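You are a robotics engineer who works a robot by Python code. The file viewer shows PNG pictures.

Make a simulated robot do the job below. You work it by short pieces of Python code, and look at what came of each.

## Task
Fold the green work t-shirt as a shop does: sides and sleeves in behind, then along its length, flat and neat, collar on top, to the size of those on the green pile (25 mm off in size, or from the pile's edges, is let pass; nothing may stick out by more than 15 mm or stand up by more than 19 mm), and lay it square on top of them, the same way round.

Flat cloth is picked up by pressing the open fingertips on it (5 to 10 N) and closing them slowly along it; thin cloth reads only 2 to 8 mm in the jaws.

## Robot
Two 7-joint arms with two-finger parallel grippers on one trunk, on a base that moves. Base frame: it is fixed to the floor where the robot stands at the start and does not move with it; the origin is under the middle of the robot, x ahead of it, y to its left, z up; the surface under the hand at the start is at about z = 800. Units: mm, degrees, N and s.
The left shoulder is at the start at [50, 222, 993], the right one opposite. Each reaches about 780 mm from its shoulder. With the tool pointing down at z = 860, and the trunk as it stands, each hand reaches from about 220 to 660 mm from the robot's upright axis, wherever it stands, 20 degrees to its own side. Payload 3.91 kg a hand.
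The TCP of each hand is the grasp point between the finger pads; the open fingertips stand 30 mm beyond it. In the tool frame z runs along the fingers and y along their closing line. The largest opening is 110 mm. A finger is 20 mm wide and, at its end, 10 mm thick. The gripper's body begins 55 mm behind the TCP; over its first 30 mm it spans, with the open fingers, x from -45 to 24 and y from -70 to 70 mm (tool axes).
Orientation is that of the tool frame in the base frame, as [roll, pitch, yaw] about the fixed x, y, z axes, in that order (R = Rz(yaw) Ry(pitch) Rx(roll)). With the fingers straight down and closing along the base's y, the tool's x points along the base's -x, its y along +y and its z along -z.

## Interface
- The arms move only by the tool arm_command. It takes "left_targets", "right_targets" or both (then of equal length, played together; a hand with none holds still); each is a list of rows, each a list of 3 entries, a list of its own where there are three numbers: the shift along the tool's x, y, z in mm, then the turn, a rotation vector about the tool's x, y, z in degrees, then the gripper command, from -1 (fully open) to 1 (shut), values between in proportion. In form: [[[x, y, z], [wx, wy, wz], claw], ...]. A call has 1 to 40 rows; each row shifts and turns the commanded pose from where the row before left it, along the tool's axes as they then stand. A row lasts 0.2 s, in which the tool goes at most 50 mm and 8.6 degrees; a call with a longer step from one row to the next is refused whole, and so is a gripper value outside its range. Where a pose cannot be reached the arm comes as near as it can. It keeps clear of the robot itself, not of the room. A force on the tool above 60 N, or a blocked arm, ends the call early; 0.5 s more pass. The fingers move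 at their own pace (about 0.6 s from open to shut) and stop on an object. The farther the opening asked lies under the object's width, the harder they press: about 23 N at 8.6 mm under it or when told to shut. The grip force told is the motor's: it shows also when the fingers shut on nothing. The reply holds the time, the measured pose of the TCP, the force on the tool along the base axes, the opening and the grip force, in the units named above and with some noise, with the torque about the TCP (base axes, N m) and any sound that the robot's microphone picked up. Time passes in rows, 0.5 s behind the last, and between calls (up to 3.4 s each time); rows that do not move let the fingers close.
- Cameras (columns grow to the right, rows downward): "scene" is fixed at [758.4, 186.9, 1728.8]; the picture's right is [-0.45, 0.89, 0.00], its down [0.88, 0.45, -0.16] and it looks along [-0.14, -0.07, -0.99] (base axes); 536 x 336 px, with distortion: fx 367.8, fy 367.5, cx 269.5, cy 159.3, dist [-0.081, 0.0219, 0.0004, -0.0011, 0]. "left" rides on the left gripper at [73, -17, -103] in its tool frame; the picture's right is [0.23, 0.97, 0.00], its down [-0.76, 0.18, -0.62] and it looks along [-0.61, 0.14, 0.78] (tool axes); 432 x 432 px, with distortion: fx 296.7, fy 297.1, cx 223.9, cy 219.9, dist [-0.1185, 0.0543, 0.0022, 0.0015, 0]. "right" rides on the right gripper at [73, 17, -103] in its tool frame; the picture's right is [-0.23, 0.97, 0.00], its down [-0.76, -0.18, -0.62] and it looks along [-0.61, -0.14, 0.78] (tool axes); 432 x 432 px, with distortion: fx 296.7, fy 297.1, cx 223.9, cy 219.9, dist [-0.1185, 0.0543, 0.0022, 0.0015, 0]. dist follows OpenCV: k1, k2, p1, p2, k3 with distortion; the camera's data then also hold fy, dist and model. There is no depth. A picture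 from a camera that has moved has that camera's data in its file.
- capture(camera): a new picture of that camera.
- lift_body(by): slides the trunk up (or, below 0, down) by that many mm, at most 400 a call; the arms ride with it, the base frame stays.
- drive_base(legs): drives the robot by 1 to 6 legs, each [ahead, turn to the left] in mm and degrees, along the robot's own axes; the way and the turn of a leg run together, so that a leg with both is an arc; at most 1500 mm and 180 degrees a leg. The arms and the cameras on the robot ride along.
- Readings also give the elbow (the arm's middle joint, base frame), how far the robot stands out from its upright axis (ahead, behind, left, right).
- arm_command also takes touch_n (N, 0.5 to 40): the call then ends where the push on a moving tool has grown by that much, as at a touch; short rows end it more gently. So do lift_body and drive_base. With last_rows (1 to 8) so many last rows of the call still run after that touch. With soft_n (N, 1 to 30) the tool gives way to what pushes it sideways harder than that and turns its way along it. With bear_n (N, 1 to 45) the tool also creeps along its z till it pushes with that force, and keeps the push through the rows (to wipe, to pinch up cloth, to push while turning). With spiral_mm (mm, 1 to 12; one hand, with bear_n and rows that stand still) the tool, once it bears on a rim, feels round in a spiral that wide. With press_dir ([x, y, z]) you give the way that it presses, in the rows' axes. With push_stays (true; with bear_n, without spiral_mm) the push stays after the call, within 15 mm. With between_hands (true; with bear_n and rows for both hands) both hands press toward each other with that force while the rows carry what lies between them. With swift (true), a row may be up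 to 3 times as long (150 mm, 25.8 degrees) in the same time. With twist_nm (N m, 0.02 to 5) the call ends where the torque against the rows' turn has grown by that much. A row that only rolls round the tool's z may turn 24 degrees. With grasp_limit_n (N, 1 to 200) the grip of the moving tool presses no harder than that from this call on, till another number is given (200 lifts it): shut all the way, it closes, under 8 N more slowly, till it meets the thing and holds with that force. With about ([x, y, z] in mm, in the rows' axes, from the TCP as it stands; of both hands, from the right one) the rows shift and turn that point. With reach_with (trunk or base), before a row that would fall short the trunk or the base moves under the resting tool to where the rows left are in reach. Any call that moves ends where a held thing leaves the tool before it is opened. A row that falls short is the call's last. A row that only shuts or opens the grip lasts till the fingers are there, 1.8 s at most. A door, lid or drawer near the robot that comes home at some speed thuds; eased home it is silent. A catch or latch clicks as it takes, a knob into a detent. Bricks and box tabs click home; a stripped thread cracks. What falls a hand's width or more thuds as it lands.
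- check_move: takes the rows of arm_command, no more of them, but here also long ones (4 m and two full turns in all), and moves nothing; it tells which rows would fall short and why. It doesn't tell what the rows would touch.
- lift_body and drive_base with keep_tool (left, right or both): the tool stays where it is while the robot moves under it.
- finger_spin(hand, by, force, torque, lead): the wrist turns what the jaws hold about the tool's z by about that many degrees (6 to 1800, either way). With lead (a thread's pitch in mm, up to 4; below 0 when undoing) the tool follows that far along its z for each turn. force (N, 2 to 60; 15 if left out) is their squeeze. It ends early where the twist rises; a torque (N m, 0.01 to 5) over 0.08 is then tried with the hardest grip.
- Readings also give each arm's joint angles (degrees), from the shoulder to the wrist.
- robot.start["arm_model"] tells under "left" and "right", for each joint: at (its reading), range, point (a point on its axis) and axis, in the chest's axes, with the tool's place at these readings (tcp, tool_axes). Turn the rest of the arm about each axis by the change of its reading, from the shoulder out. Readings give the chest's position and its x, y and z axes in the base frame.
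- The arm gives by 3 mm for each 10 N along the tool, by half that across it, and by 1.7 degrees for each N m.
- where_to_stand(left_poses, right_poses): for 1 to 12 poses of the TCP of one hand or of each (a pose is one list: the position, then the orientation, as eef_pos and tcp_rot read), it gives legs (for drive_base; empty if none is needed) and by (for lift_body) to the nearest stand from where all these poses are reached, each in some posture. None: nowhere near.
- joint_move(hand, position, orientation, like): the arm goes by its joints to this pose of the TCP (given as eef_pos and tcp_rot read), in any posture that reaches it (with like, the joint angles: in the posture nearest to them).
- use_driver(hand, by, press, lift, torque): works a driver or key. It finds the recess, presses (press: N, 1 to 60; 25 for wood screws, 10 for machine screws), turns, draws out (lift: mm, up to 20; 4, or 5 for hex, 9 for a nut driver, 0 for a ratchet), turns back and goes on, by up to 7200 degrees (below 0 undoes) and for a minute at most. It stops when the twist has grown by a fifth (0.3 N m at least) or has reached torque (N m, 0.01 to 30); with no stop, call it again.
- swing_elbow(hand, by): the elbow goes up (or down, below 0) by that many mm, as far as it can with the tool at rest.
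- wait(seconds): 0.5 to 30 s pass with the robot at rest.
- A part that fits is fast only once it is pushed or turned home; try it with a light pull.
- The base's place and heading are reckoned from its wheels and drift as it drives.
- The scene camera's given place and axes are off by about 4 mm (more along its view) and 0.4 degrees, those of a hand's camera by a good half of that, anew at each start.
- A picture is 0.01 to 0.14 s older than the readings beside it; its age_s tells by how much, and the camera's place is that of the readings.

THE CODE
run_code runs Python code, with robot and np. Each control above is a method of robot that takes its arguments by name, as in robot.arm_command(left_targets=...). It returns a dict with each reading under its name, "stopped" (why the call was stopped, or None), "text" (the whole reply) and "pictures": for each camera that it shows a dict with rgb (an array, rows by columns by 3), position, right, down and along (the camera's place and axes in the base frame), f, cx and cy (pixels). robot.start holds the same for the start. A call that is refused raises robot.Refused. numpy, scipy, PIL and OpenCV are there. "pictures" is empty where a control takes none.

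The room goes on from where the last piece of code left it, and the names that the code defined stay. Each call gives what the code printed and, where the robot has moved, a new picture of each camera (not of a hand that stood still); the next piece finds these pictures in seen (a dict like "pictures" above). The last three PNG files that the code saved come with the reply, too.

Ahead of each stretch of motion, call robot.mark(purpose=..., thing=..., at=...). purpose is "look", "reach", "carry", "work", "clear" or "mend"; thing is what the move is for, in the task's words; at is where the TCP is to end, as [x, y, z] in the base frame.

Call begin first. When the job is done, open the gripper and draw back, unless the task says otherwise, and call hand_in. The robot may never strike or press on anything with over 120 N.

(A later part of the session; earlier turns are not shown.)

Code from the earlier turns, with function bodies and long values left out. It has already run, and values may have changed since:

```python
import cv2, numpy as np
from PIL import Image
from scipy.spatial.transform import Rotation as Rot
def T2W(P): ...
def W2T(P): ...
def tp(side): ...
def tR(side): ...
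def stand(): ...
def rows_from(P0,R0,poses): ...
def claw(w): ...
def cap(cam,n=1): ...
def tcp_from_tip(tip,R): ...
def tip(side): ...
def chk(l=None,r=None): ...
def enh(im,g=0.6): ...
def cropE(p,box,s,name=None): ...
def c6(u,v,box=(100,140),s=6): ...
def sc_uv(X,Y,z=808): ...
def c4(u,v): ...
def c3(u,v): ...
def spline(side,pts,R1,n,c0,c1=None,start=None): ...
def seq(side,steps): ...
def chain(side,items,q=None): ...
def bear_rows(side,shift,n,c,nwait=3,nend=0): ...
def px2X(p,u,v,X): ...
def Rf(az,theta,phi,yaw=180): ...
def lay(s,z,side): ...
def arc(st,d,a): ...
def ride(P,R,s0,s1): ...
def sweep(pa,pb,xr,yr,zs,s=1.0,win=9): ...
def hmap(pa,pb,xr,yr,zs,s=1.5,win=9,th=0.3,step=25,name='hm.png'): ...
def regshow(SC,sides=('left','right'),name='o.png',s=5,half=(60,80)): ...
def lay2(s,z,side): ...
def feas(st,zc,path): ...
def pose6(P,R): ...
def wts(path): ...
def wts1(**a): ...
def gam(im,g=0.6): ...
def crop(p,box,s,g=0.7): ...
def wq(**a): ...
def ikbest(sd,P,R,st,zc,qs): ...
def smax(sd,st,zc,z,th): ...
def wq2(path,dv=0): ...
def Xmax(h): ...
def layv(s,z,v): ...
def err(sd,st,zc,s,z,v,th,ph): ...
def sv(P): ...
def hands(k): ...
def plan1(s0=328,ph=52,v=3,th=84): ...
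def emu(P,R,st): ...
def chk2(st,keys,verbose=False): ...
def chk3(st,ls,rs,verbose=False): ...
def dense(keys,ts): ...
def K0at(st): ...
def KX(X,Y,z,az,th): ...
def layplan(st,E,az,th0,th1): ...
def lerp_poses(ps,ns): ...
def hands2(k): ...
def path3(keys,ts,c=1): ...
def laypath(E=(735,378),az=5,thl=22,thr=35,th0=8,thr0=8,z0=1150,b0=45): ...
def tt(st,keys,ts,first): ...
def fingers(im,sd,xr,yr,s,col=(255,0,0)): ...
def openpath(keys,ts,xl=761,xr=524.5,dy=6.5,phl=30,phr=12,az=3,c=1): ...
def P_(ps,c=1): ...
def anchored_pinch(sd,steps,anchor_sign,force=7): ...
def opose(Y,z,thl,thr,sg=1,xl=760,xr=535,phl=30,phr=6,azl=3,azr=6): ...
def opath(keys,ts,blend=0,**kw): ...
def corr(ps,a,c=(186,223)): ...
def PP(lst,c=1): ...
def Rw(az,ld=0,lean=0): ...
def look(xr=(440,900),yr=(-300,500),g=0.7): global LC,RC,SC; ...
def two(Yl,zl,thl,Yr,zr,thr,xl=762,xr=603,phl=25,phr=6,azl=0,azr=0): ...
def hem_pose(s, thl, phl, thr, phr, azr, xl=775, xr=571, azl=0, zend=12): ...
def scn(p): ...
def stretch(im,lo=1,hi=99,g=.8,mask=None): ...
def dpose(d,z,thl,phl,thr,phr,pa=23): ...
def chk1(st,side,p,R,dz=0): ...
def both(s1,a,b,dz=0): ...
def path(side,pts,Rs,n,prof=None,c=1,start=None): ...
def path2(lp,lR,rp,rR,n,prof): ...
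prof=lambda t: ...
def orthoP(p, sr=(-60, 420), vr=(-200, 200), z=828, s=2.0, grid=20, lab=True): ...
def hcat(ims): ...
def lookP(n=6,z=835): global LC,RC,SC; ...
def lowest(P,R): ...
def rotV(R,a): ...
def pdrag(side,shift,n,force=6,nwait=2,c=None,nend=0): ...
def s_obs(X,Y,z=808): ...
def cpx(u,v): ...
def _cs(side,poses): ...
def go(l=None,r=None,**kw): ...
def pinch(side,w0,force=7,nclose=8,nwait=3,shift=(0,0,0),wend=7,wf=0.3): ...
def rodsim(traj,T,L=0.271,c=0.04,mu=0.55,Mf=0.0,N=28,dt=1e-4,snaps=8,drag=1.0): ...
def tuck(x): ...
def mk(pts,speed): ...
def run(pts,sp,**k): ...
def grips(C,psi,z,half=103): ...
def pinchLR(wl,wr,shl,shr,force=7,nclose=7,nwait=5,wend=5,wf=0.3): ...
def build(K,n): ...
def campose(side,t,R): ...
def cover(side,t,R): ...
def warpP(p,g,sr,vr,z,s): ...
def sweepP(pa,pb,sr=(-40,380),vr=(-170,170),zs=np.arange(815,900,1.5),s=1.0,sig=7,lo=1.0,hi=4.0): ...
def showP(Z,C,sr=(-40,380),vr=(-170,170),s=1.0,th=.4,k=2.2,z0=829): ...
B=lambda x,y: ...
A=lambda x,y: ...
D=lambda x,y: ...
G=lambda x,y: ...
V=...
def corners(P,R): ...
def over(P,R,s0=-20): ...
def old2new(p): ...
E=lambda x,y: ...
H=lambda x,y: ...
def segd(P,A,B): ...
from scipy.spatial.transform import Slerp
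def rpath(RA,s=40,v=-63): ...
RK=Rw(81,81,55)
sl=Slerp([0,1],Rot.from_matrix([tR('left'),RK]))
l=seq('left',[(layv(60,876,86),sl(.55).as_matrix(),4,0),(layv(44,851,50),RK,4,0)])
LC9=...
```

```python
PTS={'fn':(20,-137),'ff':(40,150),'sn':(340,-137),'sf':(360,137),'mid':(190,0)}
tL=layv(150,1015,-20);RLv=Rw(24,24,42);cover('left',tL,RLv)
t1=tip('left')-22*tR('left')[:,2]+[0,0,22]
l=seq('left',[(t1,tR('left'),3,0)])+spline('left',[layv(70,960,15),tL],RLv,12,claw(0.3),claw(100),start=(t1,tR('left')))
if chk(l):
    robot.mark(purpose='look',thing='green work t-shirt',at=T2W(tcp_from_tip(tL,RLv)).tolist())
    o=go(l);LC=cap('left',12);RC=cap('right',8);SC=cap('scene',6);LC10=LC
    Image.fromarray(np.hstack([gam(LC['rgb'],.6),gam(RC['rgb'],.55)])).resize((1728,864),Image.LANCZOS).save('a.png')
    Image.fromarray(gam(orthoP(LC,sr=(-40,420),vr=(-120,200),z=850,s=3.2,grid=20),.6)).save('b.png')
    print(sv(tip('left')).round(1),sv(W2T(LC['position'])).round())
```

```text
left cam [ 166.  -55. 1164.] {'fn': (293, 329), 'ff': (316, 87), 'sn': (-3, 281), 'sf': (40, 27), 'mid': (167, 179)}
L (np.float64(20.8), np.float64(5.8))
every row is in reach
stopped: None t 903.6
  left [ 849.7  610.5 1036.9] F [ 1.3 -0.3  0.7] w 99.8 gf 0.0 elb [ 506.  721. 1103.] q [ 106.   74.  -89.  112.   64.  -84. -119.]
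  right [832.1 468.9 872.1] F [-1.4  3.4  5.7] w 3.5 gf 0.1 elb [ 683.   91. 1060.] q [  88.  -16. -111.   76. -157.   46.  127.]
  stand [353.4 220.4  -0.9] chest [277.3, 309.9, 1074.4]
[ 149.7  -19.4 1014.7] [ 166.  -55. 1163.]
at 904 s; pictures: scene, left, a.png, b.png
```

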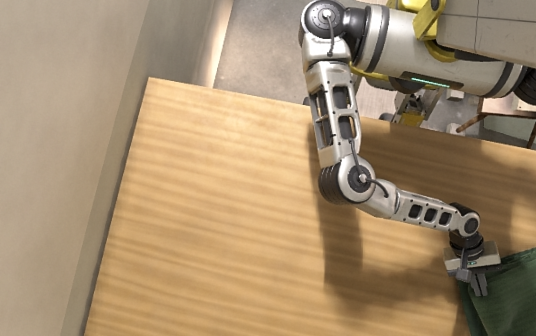

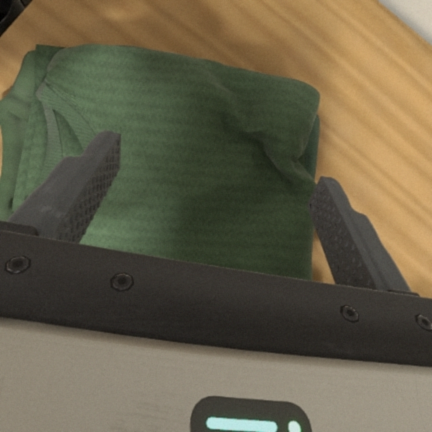

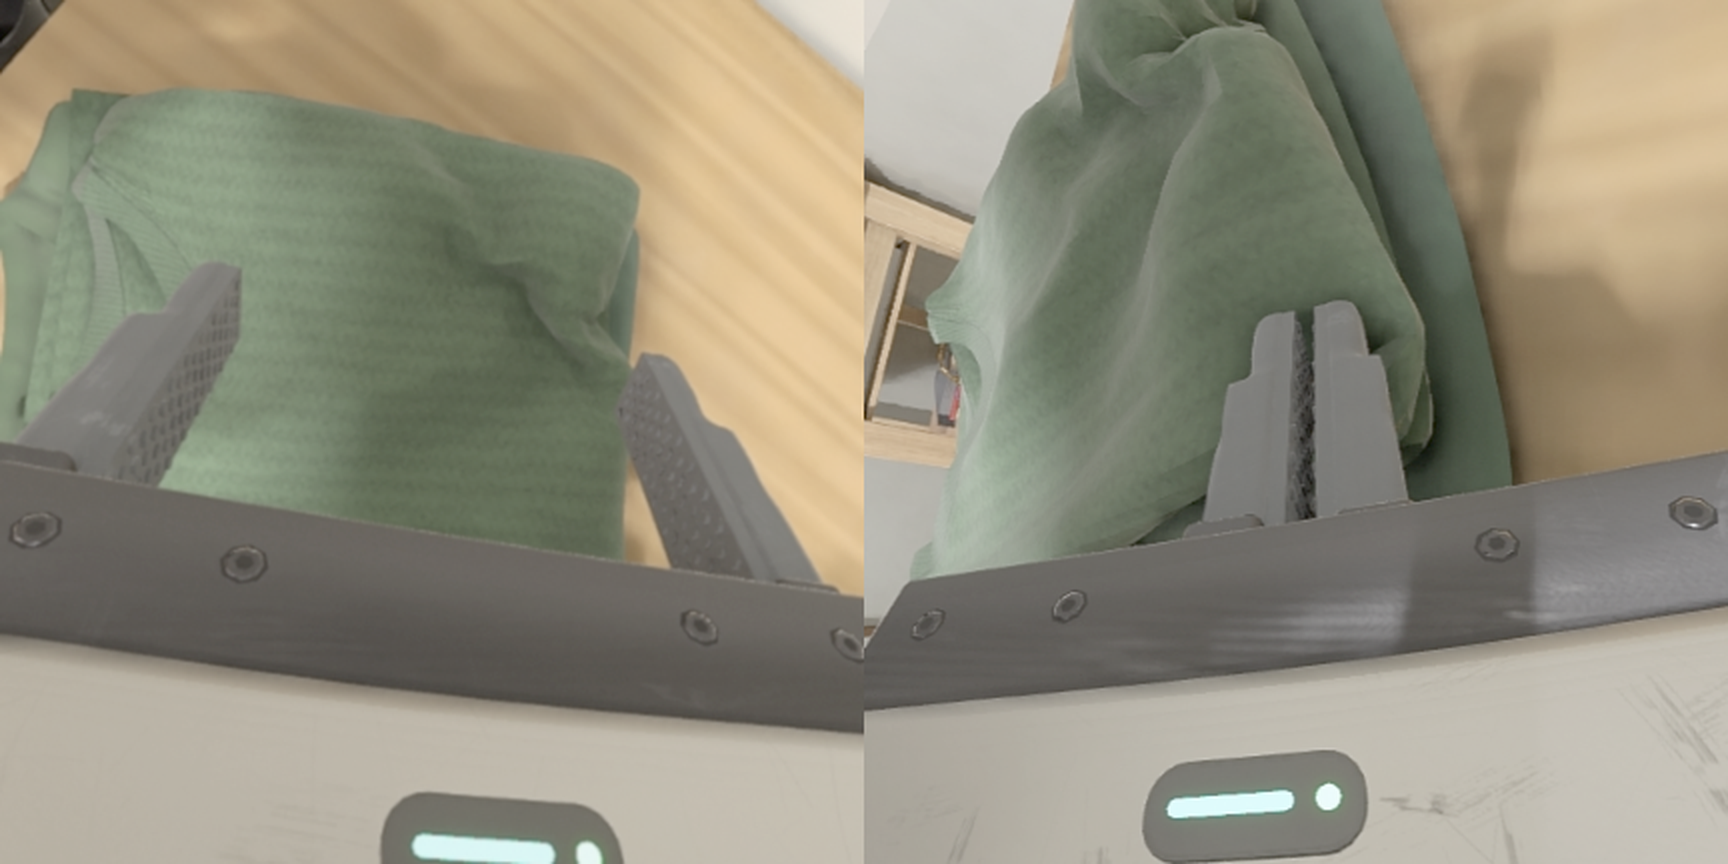

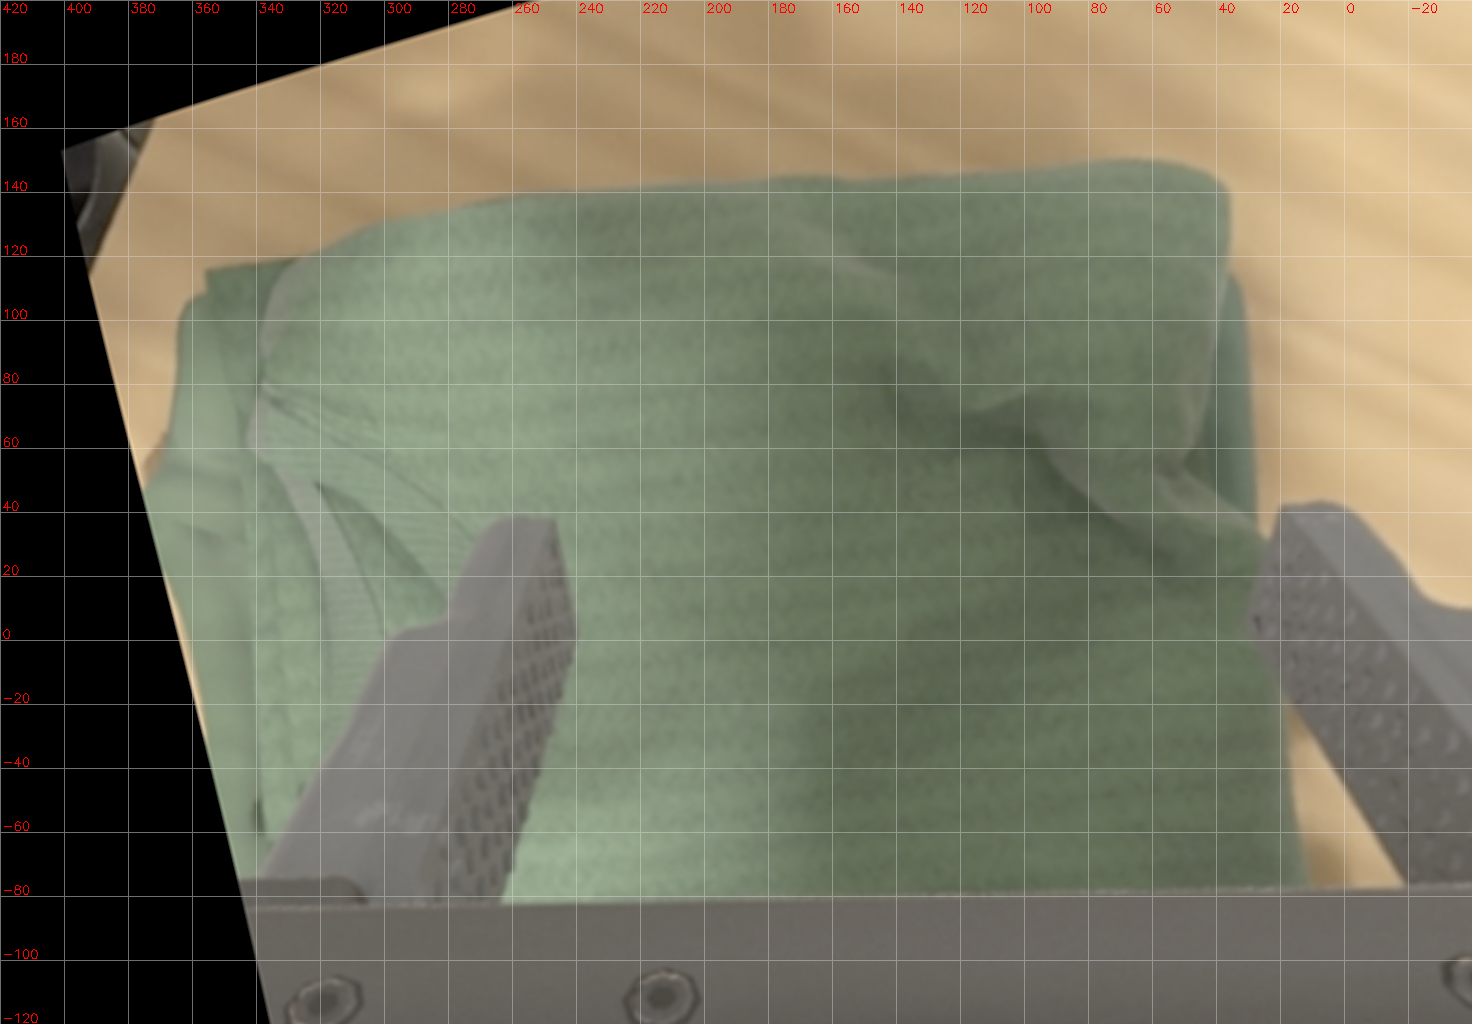

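```python
def roll(R,a): return R@Rot.from_euler('z',a,degrees=True).as_matrix()
S1=stand()
for az,le in [(90,55),(86,55),(82,55),(78,55),(86,48)]:
    R=Rw(az,az,le)
    print(az,le,[chk1(S1,'left',layv(s,z,v),roll(R,a))[0] for s,v,z,a in [(28,88,856,0),(64,106,848,0),(62,120,875,-45),(58,135,860,-80),(20,120,865,-80)]])
```

```text
90 55 [23.0, 23.0, 27.0, 39.0, 42.0]
86 55 [16.0, 15.0, 20.0, 32.0, 35.0]
82 55 [7.0, 7.0, 12.0, 24.0, 26.0]
78 55 [0, 0, 4.0, 16.0, 18.0]
86 48 [14.0, 14.0, 20.0, 32.0, 35.0]
at 904 s; pictures: scene
```

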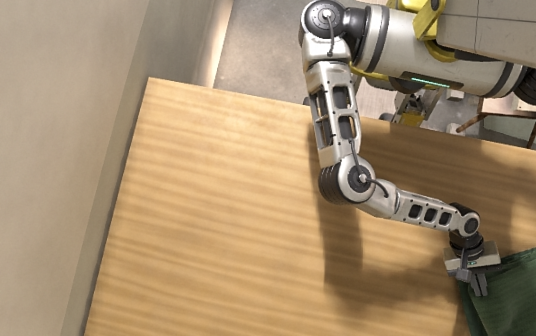

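```python
RG=Rw(76,76,54);tG=layv(26,860,80)
l=spline('left',[layv(60,960,40),layv(20,900,68),tG],RG,14,claw(100),claw(52))
print([over(p,R,0) for p,R,c in l][-4:])
if chk(l):
    robot.mark(purpose='mend',thing='tucked corner of the t-shirt',at=T2W(tcp_from_tip(layv(62,848,106),RG)).tolist())
    o=go(l);LC=cap('left',12);LC11=LC
    Image.fromarray(gam(LC['rgb'][0:290],.5)).resize((1512,1015),Image.LANCZOS).save('a.png')
    Image.fromarray(hcat([gam(orthoP(p,sr=(-10,130),vr=(20,170),z=850,s=5,grid=10),.45) for p in(LC9,LC11)])).save('b.png')
    print(sv(tip('left')).round(1),sv(W2T(LC['position'])).round())
```

```text
[(918, 916), (956, 900), (941, 885), (929, 874)]
L (np.float64(23.4), np.float64(4.55))
every row is in reach
stopped: None t 906.9
  left [1001.8  520.7  876.9] F [ 2.4 -2.1  0.8] w 51.9 gf 0.0 elb [ 701.  474. 1041.] q [ 84.  11. -99.  35.  43. -93. -75.]
  right [831.9 469.  872.1] F [-2.2  3.5  5.1] w 3.5 gf 0.0 elb [ 683.   91. 1060.] q [  88.  -16. -111.   76. -157.   46.  127.]
  stand [353.4 220.4  -0.9] chest [277.2, 309.9, 1074.6]
[ 26.5  79.8 859.2] [-15.  28. 998.]
at 907 s; pictures: scene, left, a.png, b.png
```

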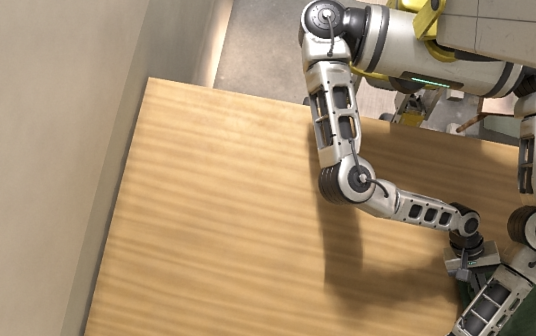

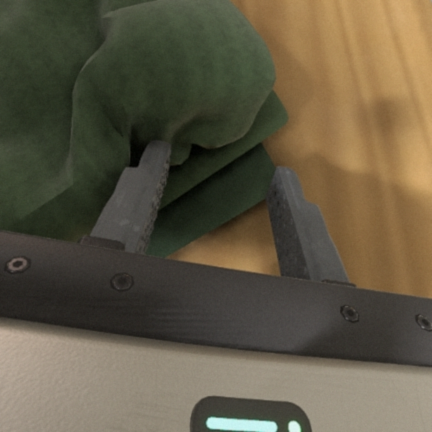

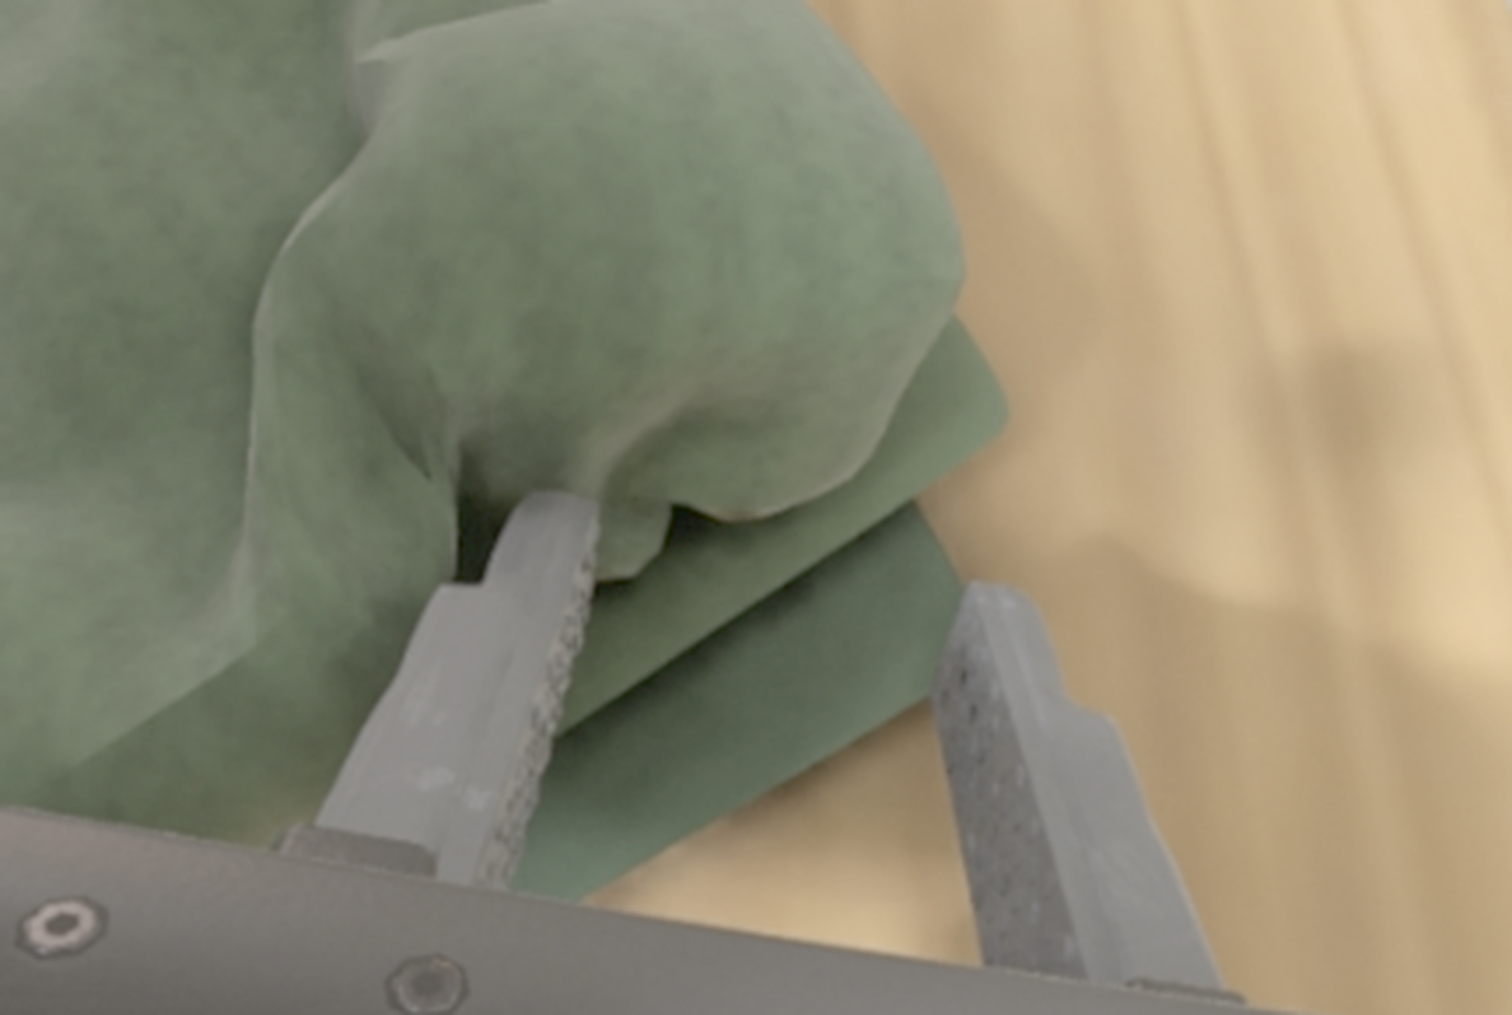

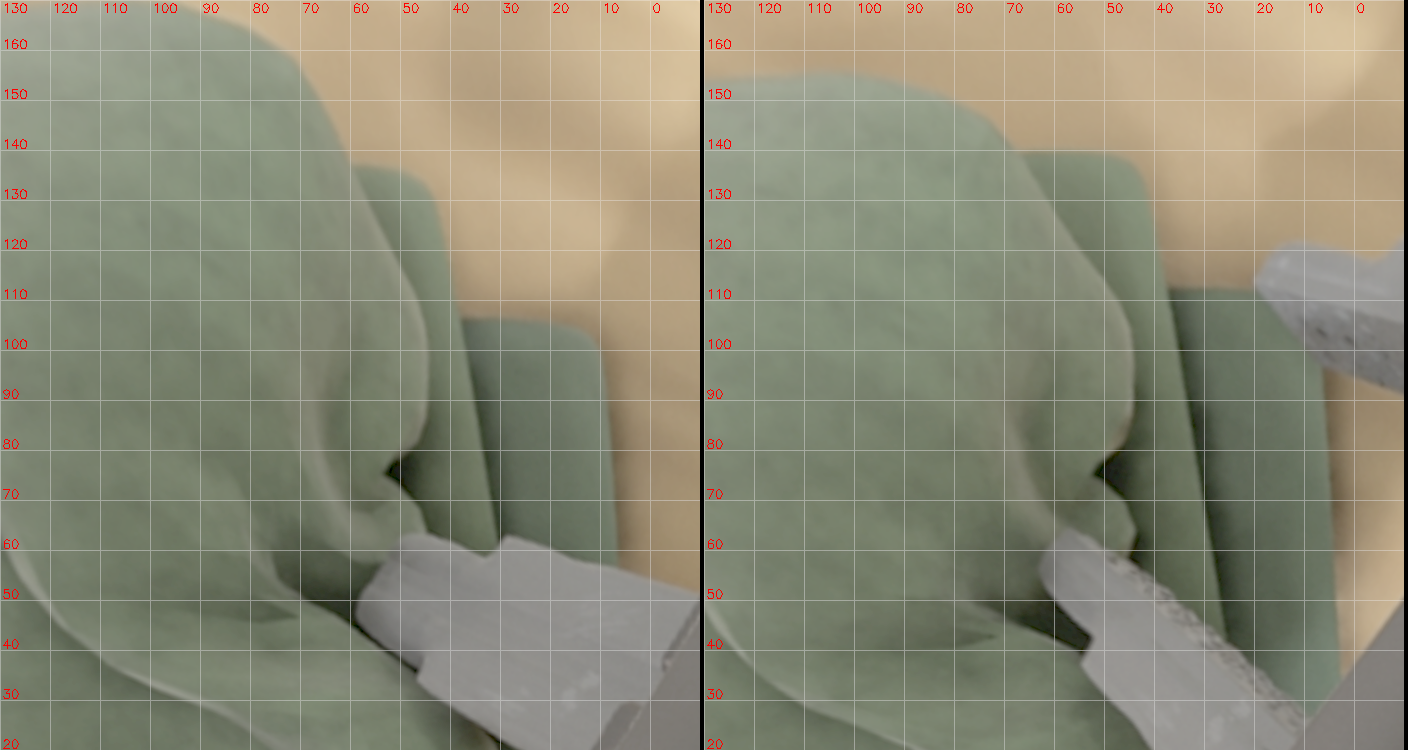

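```python
l=seq('left',[(layv(38,852,90),RG,2,46),(layv(60,849,103),RG,3,46),(layv(60,849,105),RG,6,0.3),(layv(60,849,105),RG,2,0.3)])
if chk(l):
    o=go(l);LC=cap('left',10);LC12=LC;RC=cap('right',6)
    Image.fromarray(np.hstack([gam(LC['rgb'],.5),gam(RC['rgb'],.55)])).resize((1728,864),Image.LANCZOS).save('a.png')
    print(sv(tip('left')).round(1))
```

```text
L (np.float64(8.6), np.float64(0.16))
every row is in reach
stopped: None t 915.9
  left [1011.7  560.9  866.9] F [ 2.3 -1.5  1.1] w 2.3 gf 20.1 elb [ 700.  480. 1033.] q [ 82.  12. -99.  29.  42. -86. -78.]
  right [831.7 468.9 872.1] F [-2.5  3.7  5.1] w 3.5 gf 0.0 elb [ 683.   91. 1060.] q [  88.  -16. -111.   76. -157.   46.  127.]
  stand [353.4 220.4  -0.9] chest [277.2, 309.8, 1074.6]
[ 59.6 104.7 849.2]
at 916 s; pictures: scene, left, a.png
```

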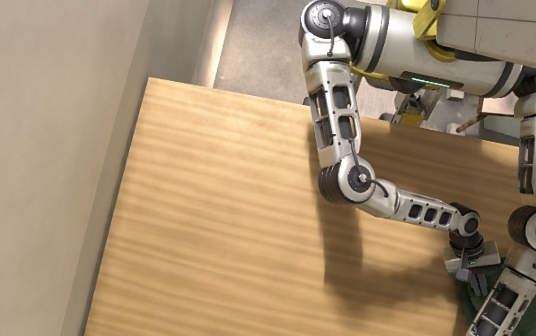

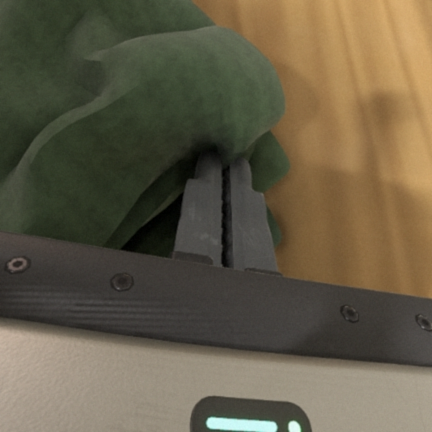

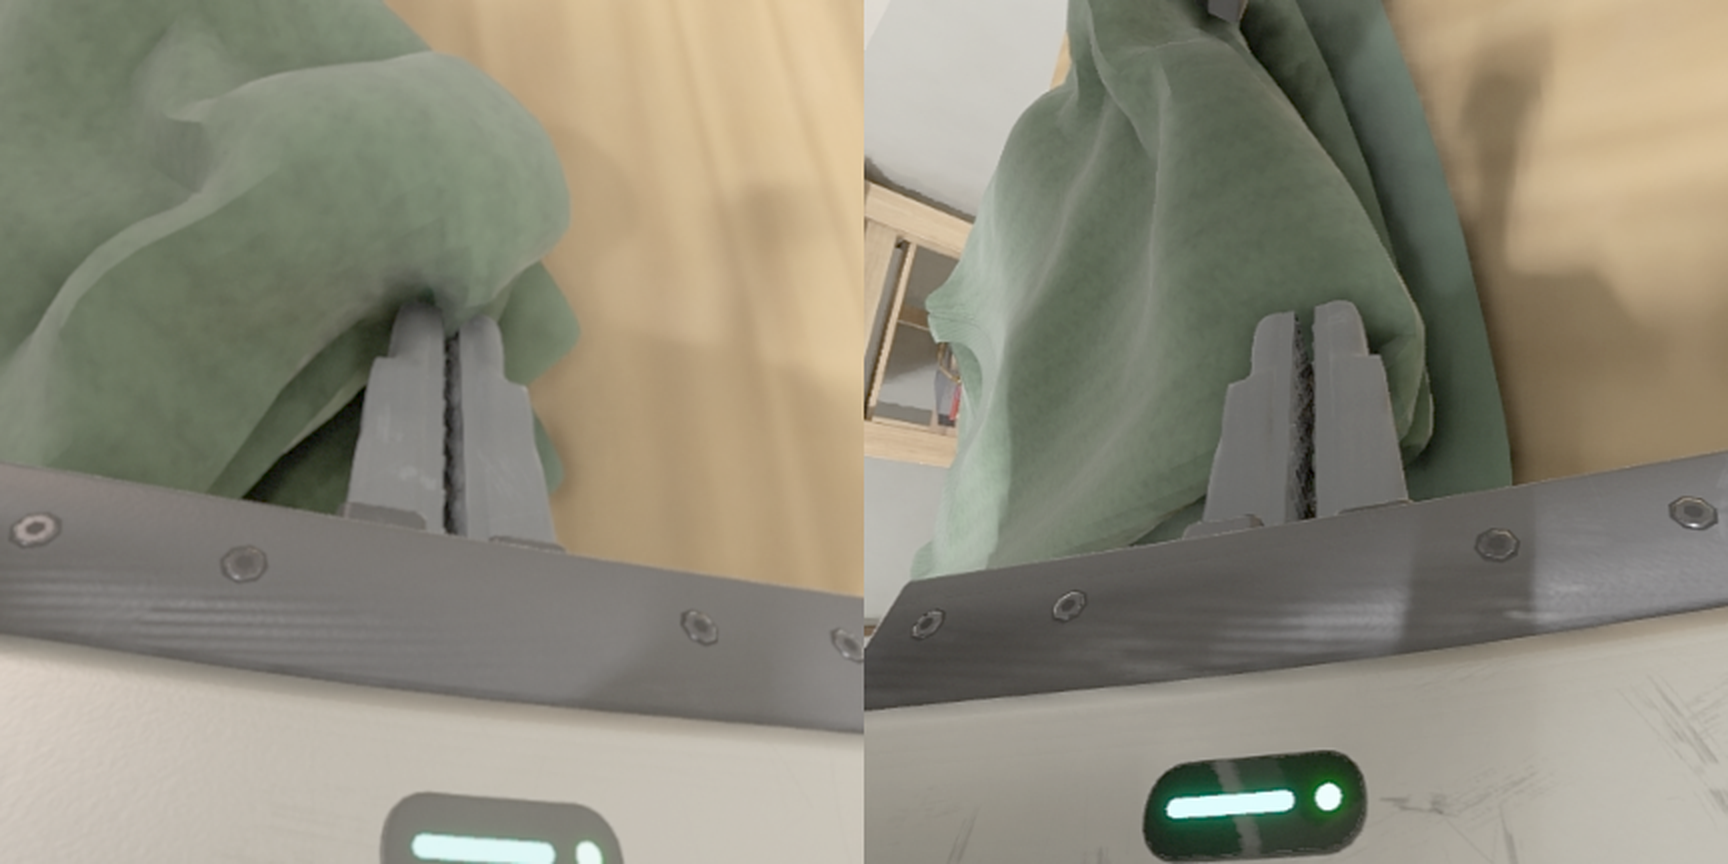

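```python
R1=roll(Rw(66,66,54),-40);t1=layv(42,878,130)
l=spline('left',[layv(52,868,113),t1],R1,9,claw(0.3))
if chk(l):
    o=go(l);LC=cap('left',10);LC13=LC;RC=cap('right',6)
    Image.fromarray(np.hstack([gam(LC['rgb'],.5),gam(RC['rgb'],.55)])).resize((1728,864),Image.LANCZOS).save('a.png')
    print(sv(tip('left')).round(1),sv(W2T(LC['position'])).round())
```

```text
L (np.float64(5.3), np.float64(4.65))
every row is in reach
stopped: None t 918.2
  left [1037.5  555.8  895.6] F [-1.6 -0.9  1.4] w 2.3 gf 19.9 elb [ 700.  488. 1047.] q [ 85.  14. -96.  31.  39. -81. -47.]
  right [832.  468.9 872.1] F [-1.1  3.4  6.6] w 3.5 gf 0.0 elb [ 683.   91. 1060.] q [  88.  -16. -111.   76. -157.   46.  127.]
  stand [353.4 220.4  -0.9] chest [277.2, 309.8, 1074.9]
[ 42.1 129.4 877.8] [ 30.  29. 994.]
at 918 s; pictures: scene, left, a.png
```

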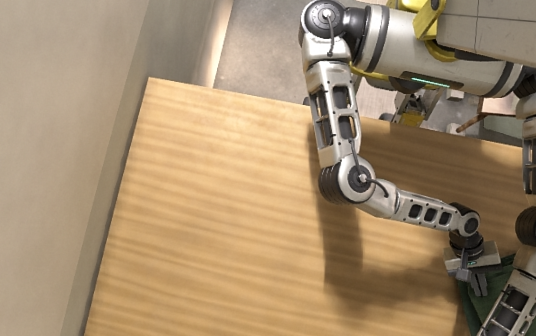

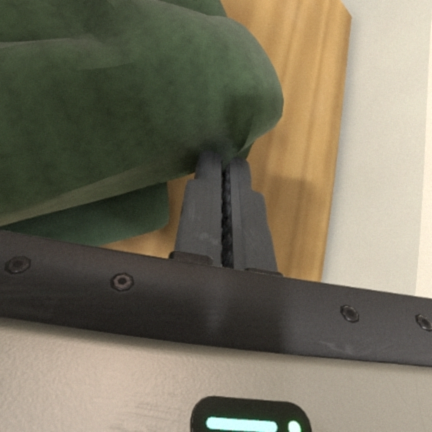

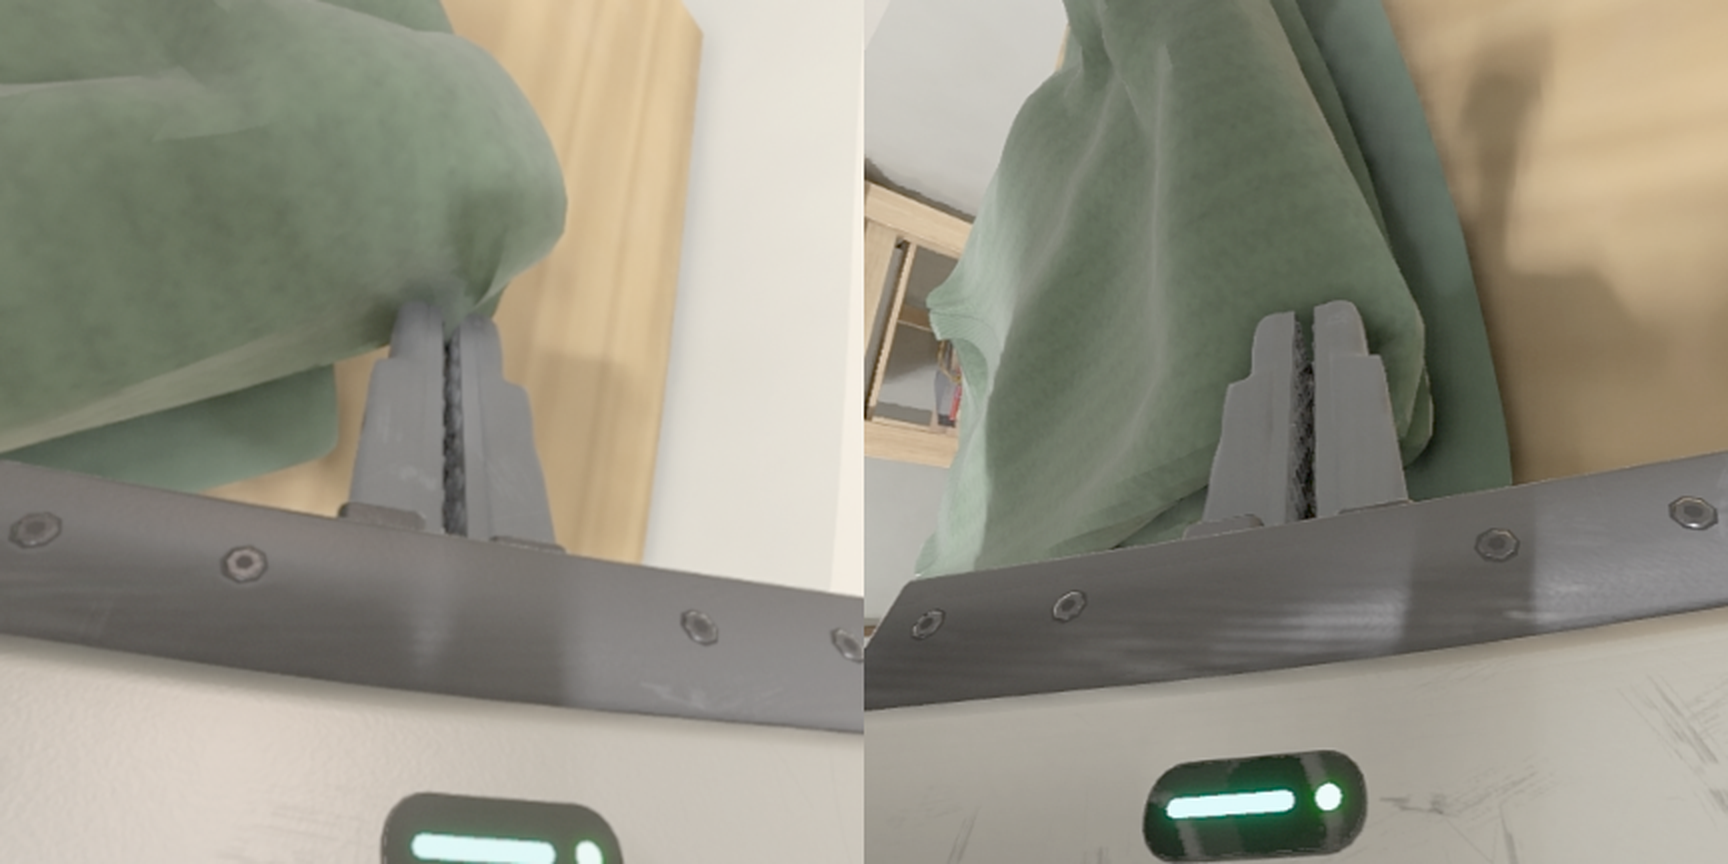

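```python
PTS={'grip':(42,125),'b1':(70,165),'b2':(150,140),'f0':(30,0),'f60':(35,60)}
RV=None
for t,(az,ld,le) in [((1040,410,880),(-25,50,80)),((1020,410,880),(-20,48,78)),((1000,410,875),(-10,50,76)),((1030,400,885),(-30,52,82))]:
    t=np.array(t,float);R=Rw(az,ld,le);cover('right',t,R);print(sv(t).round(),chk1(stand(),'right',t,R),over(tcp_from_tip(t,R),R),(t-165*R[:,2]).round())
```

```text
right cam [-235.  -26.  906.] {'grip': (232, 195), 'b1': (224, 178), 'b2': (221, 223), 'f0': (255, 312), 'f60': (243, 250)}
[-110.   57.  880.] (0, '') (None, 817) [936. 286. 909.]
right cam [-222.  -46.  919.] {'grip': (216, 182), 'b1': (208, 166), 'b2': (199, 214), 'f0': (234, 295), 'f60': (225, 234)}
[-102.   39.  880.] (0, '') (None, 818) [912. 290. 914.]
right cam [-213.  -58.  928.] {'grip': (197, 154), 'b1': (189, 139), 'b2': (174, 188), 'f0': (206, 267), 'f60': (201, 207)}
[-94.  20. 875.] (0, '') (None, 815) [897. 287. 915.]
right cam [-244.  -37.  897.] {'grip': (249, 180), 'b1': (241, 164), 'b2': (242, 209), 'f0': (277, 290), 'f60': (263, 232)}
[-115.   44.  885.] (0, '') (None, 822) [929. 271. 908.]
at 918 s; pictures: scene
```

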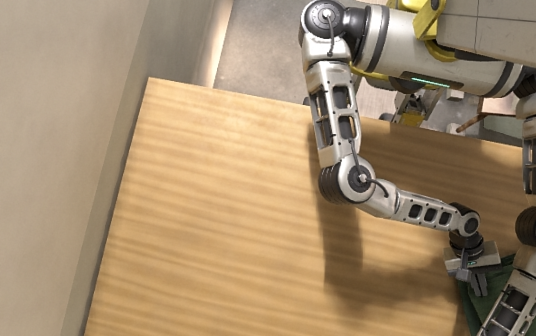

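```python
for t,(az,ld,le) in [((1000,400,885),(-10,68,80)),((990,410,885),(-8,70,80)),((1010,410,885),(-12,64,80))]:
    t=np.array(t,float);R=Rw(az,ld,le);cover('right',t,R);print(sv(t).round(),chk1(stand(),'right',t,R),over(tcp_from_tip(t,R),R),(t-165*R[:,2]).round())
tV=np.array([1000,405,888.]);RV=Rw(-10,67,80)
t1=tip('right')+[0,0,26]-V*8
r=seq('right',[(t1,tR('right'),3,5)])+spline('right',[layv(-45,900,-70),tV],RV,13,claw(5),claw(60),start=(t1,tR('right')))
R2=roll(Rw(38,38,52),-20);t2=layv(44,905,118)
l=spline('left',[t2],R2,10,claw(0.3));l=l+[l[-1]]*(len(r)-len(l))
print([over(p,R) for p,R,c in r]);chk(l,r)
```

```text
right cam [-248.  -24.  907.] {'grip': (233, 107), 'b1': (225, 88), 'b2': (221, 134), 'f0': (253, 222), 'f60': (243, 163)}
[-103.   16.  885.] (0, '') (None, 823) [939. 249. 914.]
right cam [-237.  -25.  907.] {'grip': (234, 90), 'b1': (225, 70), 'b2': (221, 120), 'f0': (254, 210), 'f60': (244, 149)}
[-90.  11. 885.] (0, '') (None, 823) [934. 257. 914.]
right cam [-240.  -21.  910.] {'grip': (234, 128), 'b1': (226, 109), 'b2': (221, 155), 'f0': (253, 245), 'f60': (244, 185)}
[-98.  29. 885.] (0, '') (None, 822) [939. 264. 914.]
[(924, 838), (933, 847), (941, 856), (943, 856), (964, 857), (967, 857), (993, 857), (None, 857), (None, 855), (None, 852), (None, 848), (None, 843), (None, 838), (None, 833), (None, 829), (None, 826)]
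L (np.float64(4.2), np.float64(5.16))
R (np.float64(17.5), np.float64(4.22))
every row is in reach
at 918 s; pictures: scene
```

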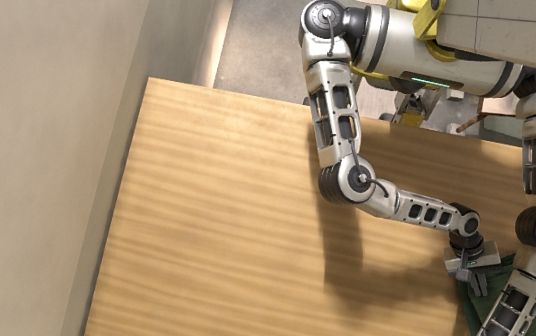

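```python
robot.mark(purpose='look',thing='tucked corner of the t-shirt',at=T2W(tcp_from_tip(tV,RV)).tolist())
o=go(l,r);LC=cap('left',10);RC=cap('right',16);LC14,RC4=LC,RC
Image.fromarray(np.hstack([gam(LC['rgb'],.5),gam(RC['rgb'],.55)])).resize((1728,864),Image.LANCZOS).save('a.png')
im=np.rot90(RC['rgb'][0:300,130:330],-1)
Image.fromarray(enh(np.ascontiguousarray(im),.5)).resize((1650,1100),Image.LANCZOS).save('b.png')
print(sv(tip('left')).round(1),sv(W2T(RC['position'])).round())
```

```text
stopped: None t 921.8
  left [1017.7  561.6  923.3] F [ 2.9 -0.6  0.5] w 2.3 gf 19.6 elb [ 651.  612. 1081.] q [  93.   40. -101.   73.   42.  -70.  -74.]
  right [986.5 378.2 890. ] F [-3.9 -0.3  0.7] w 60.1 gf 0.0 elb [ 687.   62. 1029.] q [  84.  -10. -127.   31. -134.  -32.  141.]
  stand [353.4 220.4  -0.9] chest [277.4, 310.1, 1073.6]
[ 44.5 118.8 905. ] [-242.  -26.  908.]
at 922 s; pictures: scene, right, left, a.png, b.png
```

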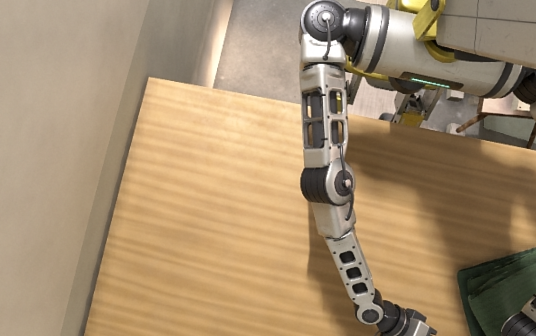

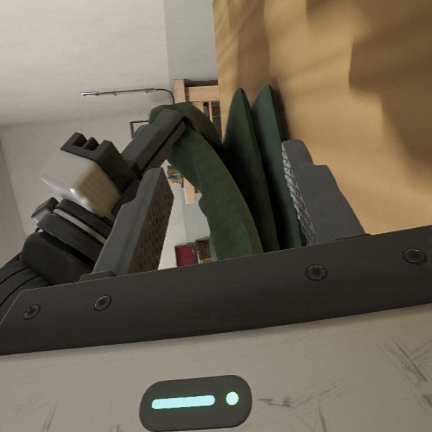

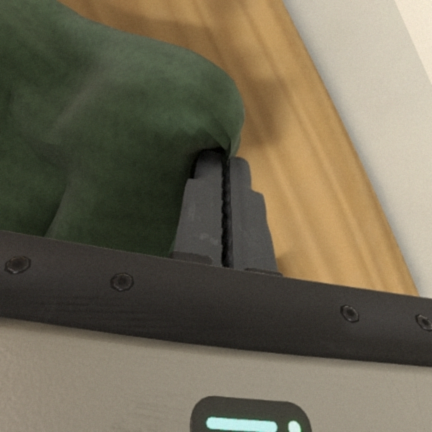

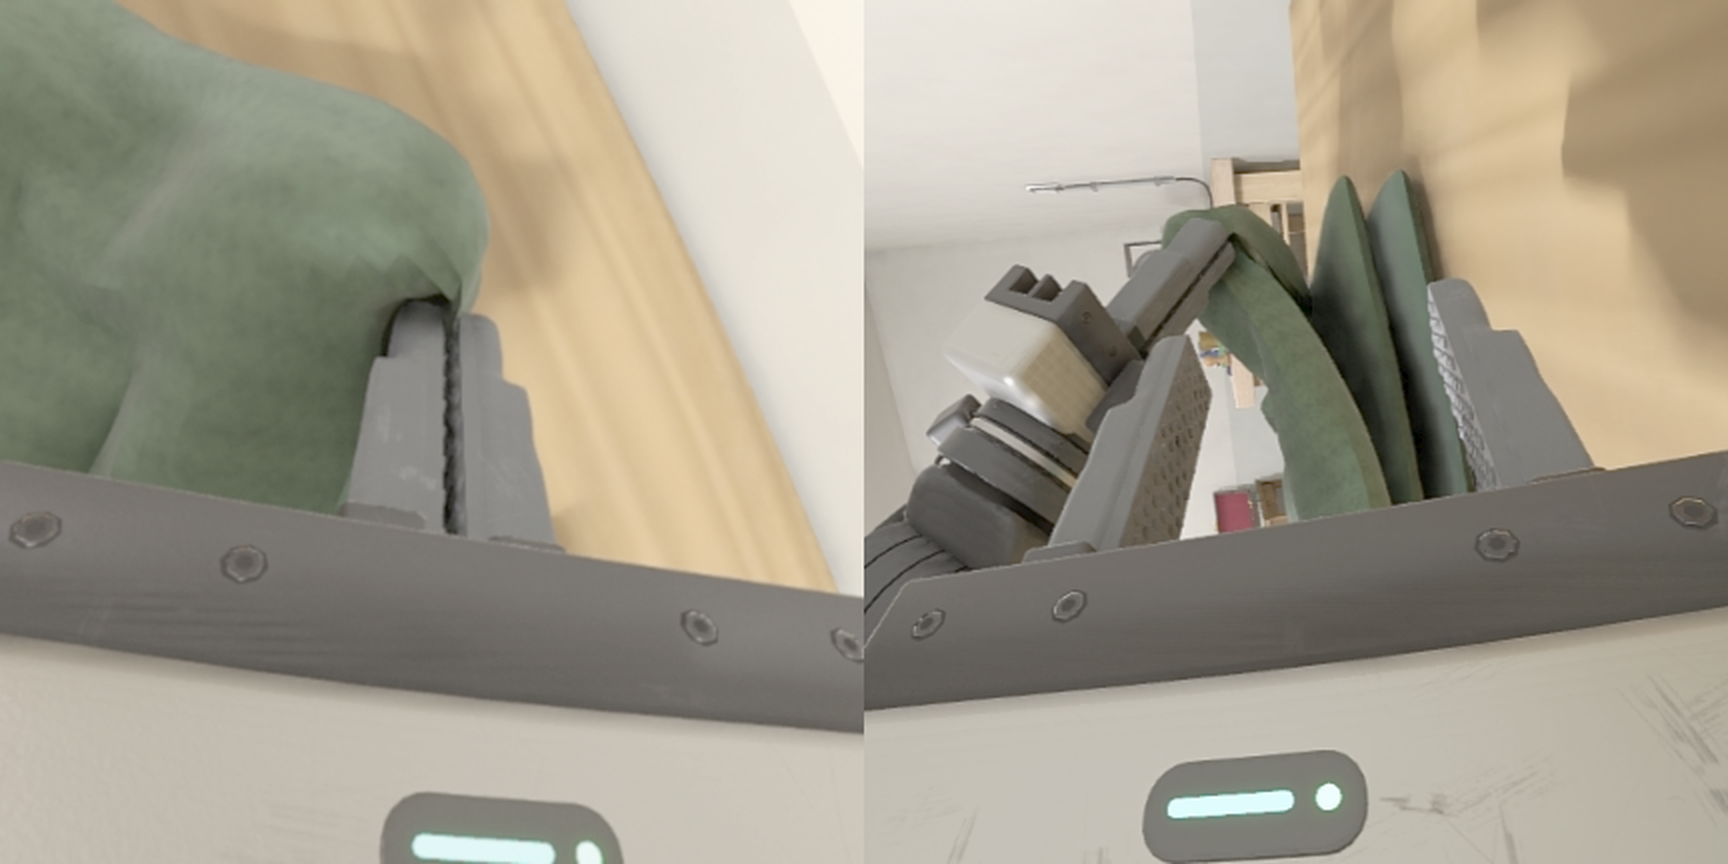

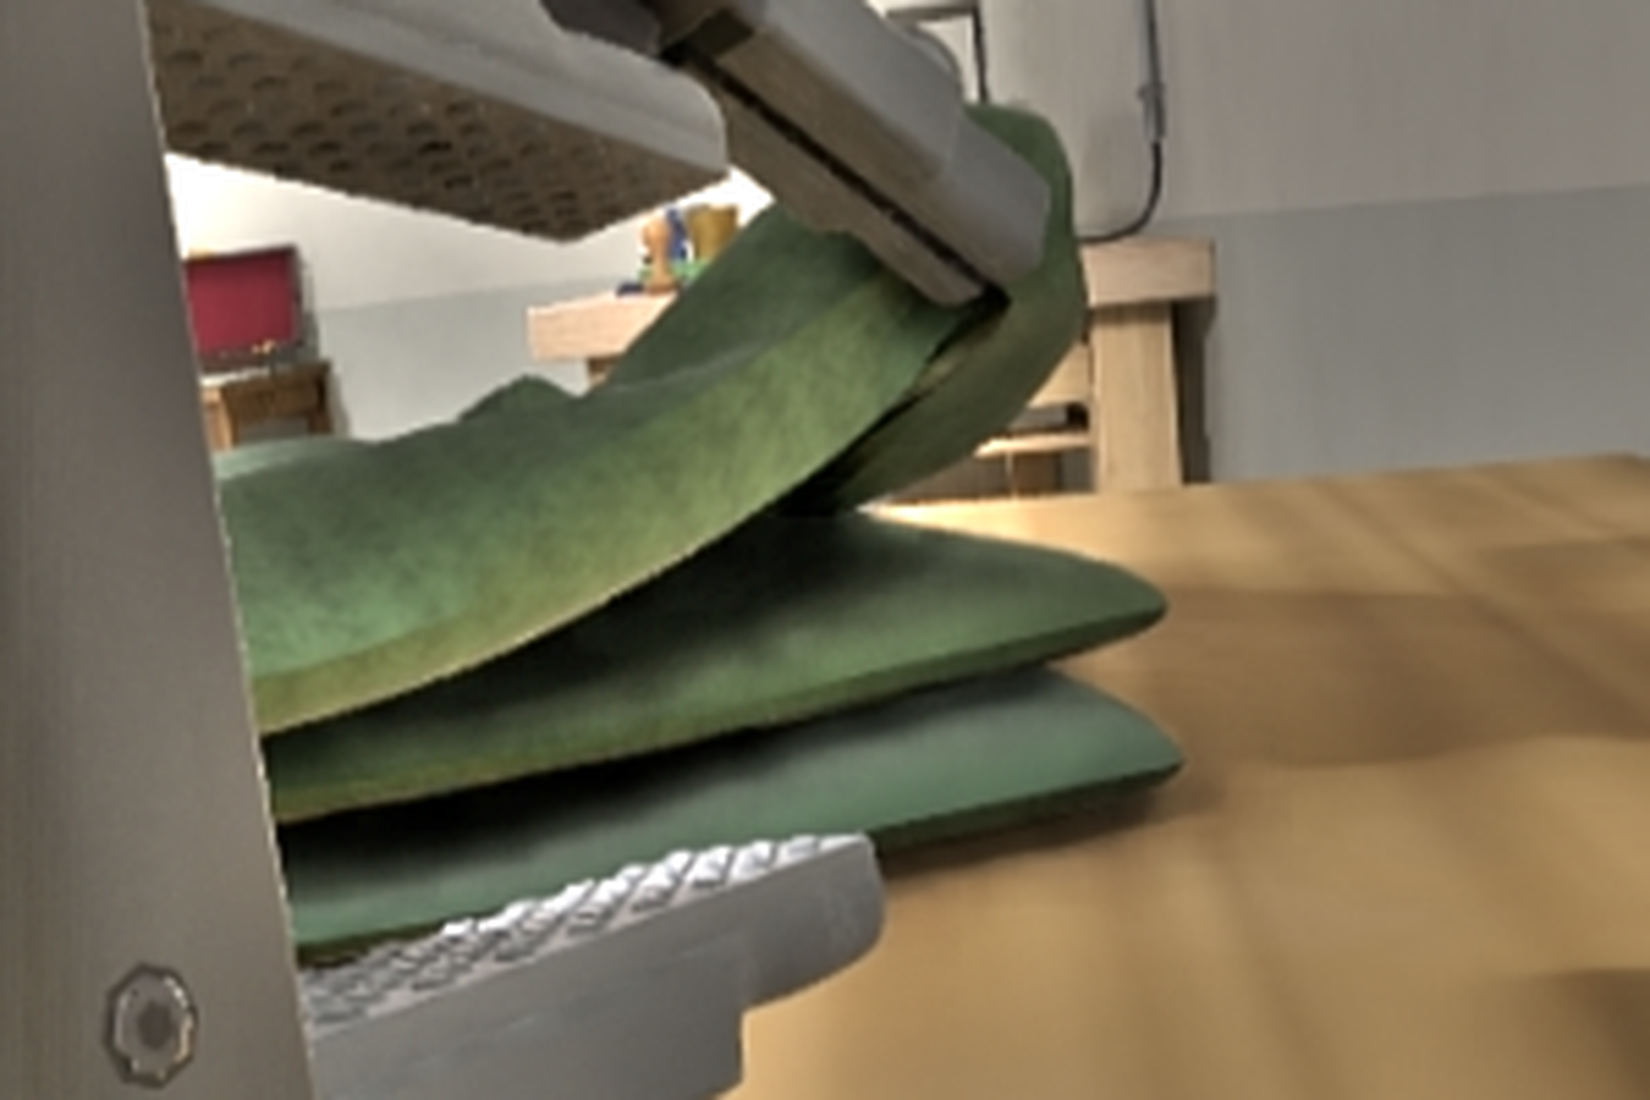

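```python
R3=roll(Rw(48,48,54),-30);t3=layv(22,868,134)
l=spline('left',[layv(28,890,126),t3],R3,9,claw(0.3))
print(over(*l[-1][:2]))
def sideview(name='b.png'):
    im=np.rot90(RC['rgb'][0:300,130:330],-1);Image.fromarray(enh(np.ascontiguousarray(im),.5)).resize((1500,1000),Image.LANCZOS).save(name)
if chk(l):
    robot.mark(purpose='mend',thing='tucked corner of the t-shirt',at=T2W(tcp_from_tip(t3,R3)).tolist())
    o=go(l);LC=cap('left',10);RC=cap('right',12);SC=cap('scene',6)
    Image.fromarray(hcat([cv2.resize(gam(LC['rgb'],.5),(780,780),interpolation=cv2.INTER_CUBIC),gam(orthoP(scn(SC),sr=(-80,240),vr=(-200,100),z=845,s=2.6),.6)])).save('a.png');sideview()
    print(sv(tip('left')).round(1))
```

```text
(858, 858)
L (np.float64(6.5), np.float64(2.42))
every row is in reach
stopped: None t 924.1
  left [1042.8  543.   884.6] F [2.1 0.  1.3] w 2.3 gf 19.8 elb [ 684.  549. 1051.] q [  86.   26. -100.   54.   38.  -73.  -58.]
  right [986.7 378.  889.9] F [-3.6 -0.8  0.1] w 60.1 gf 0.1 elb [ 687.   61. 1029.] q [  84.  -10. -127.   31. -134.  -32.  140.]
  stand [353.4 220.4  -0.9] chest [277.4, 310.2, 1073.6]
[ 22.  133.7 867. ]
at 925 s; pictures: scene, left, a.png, b.png
```

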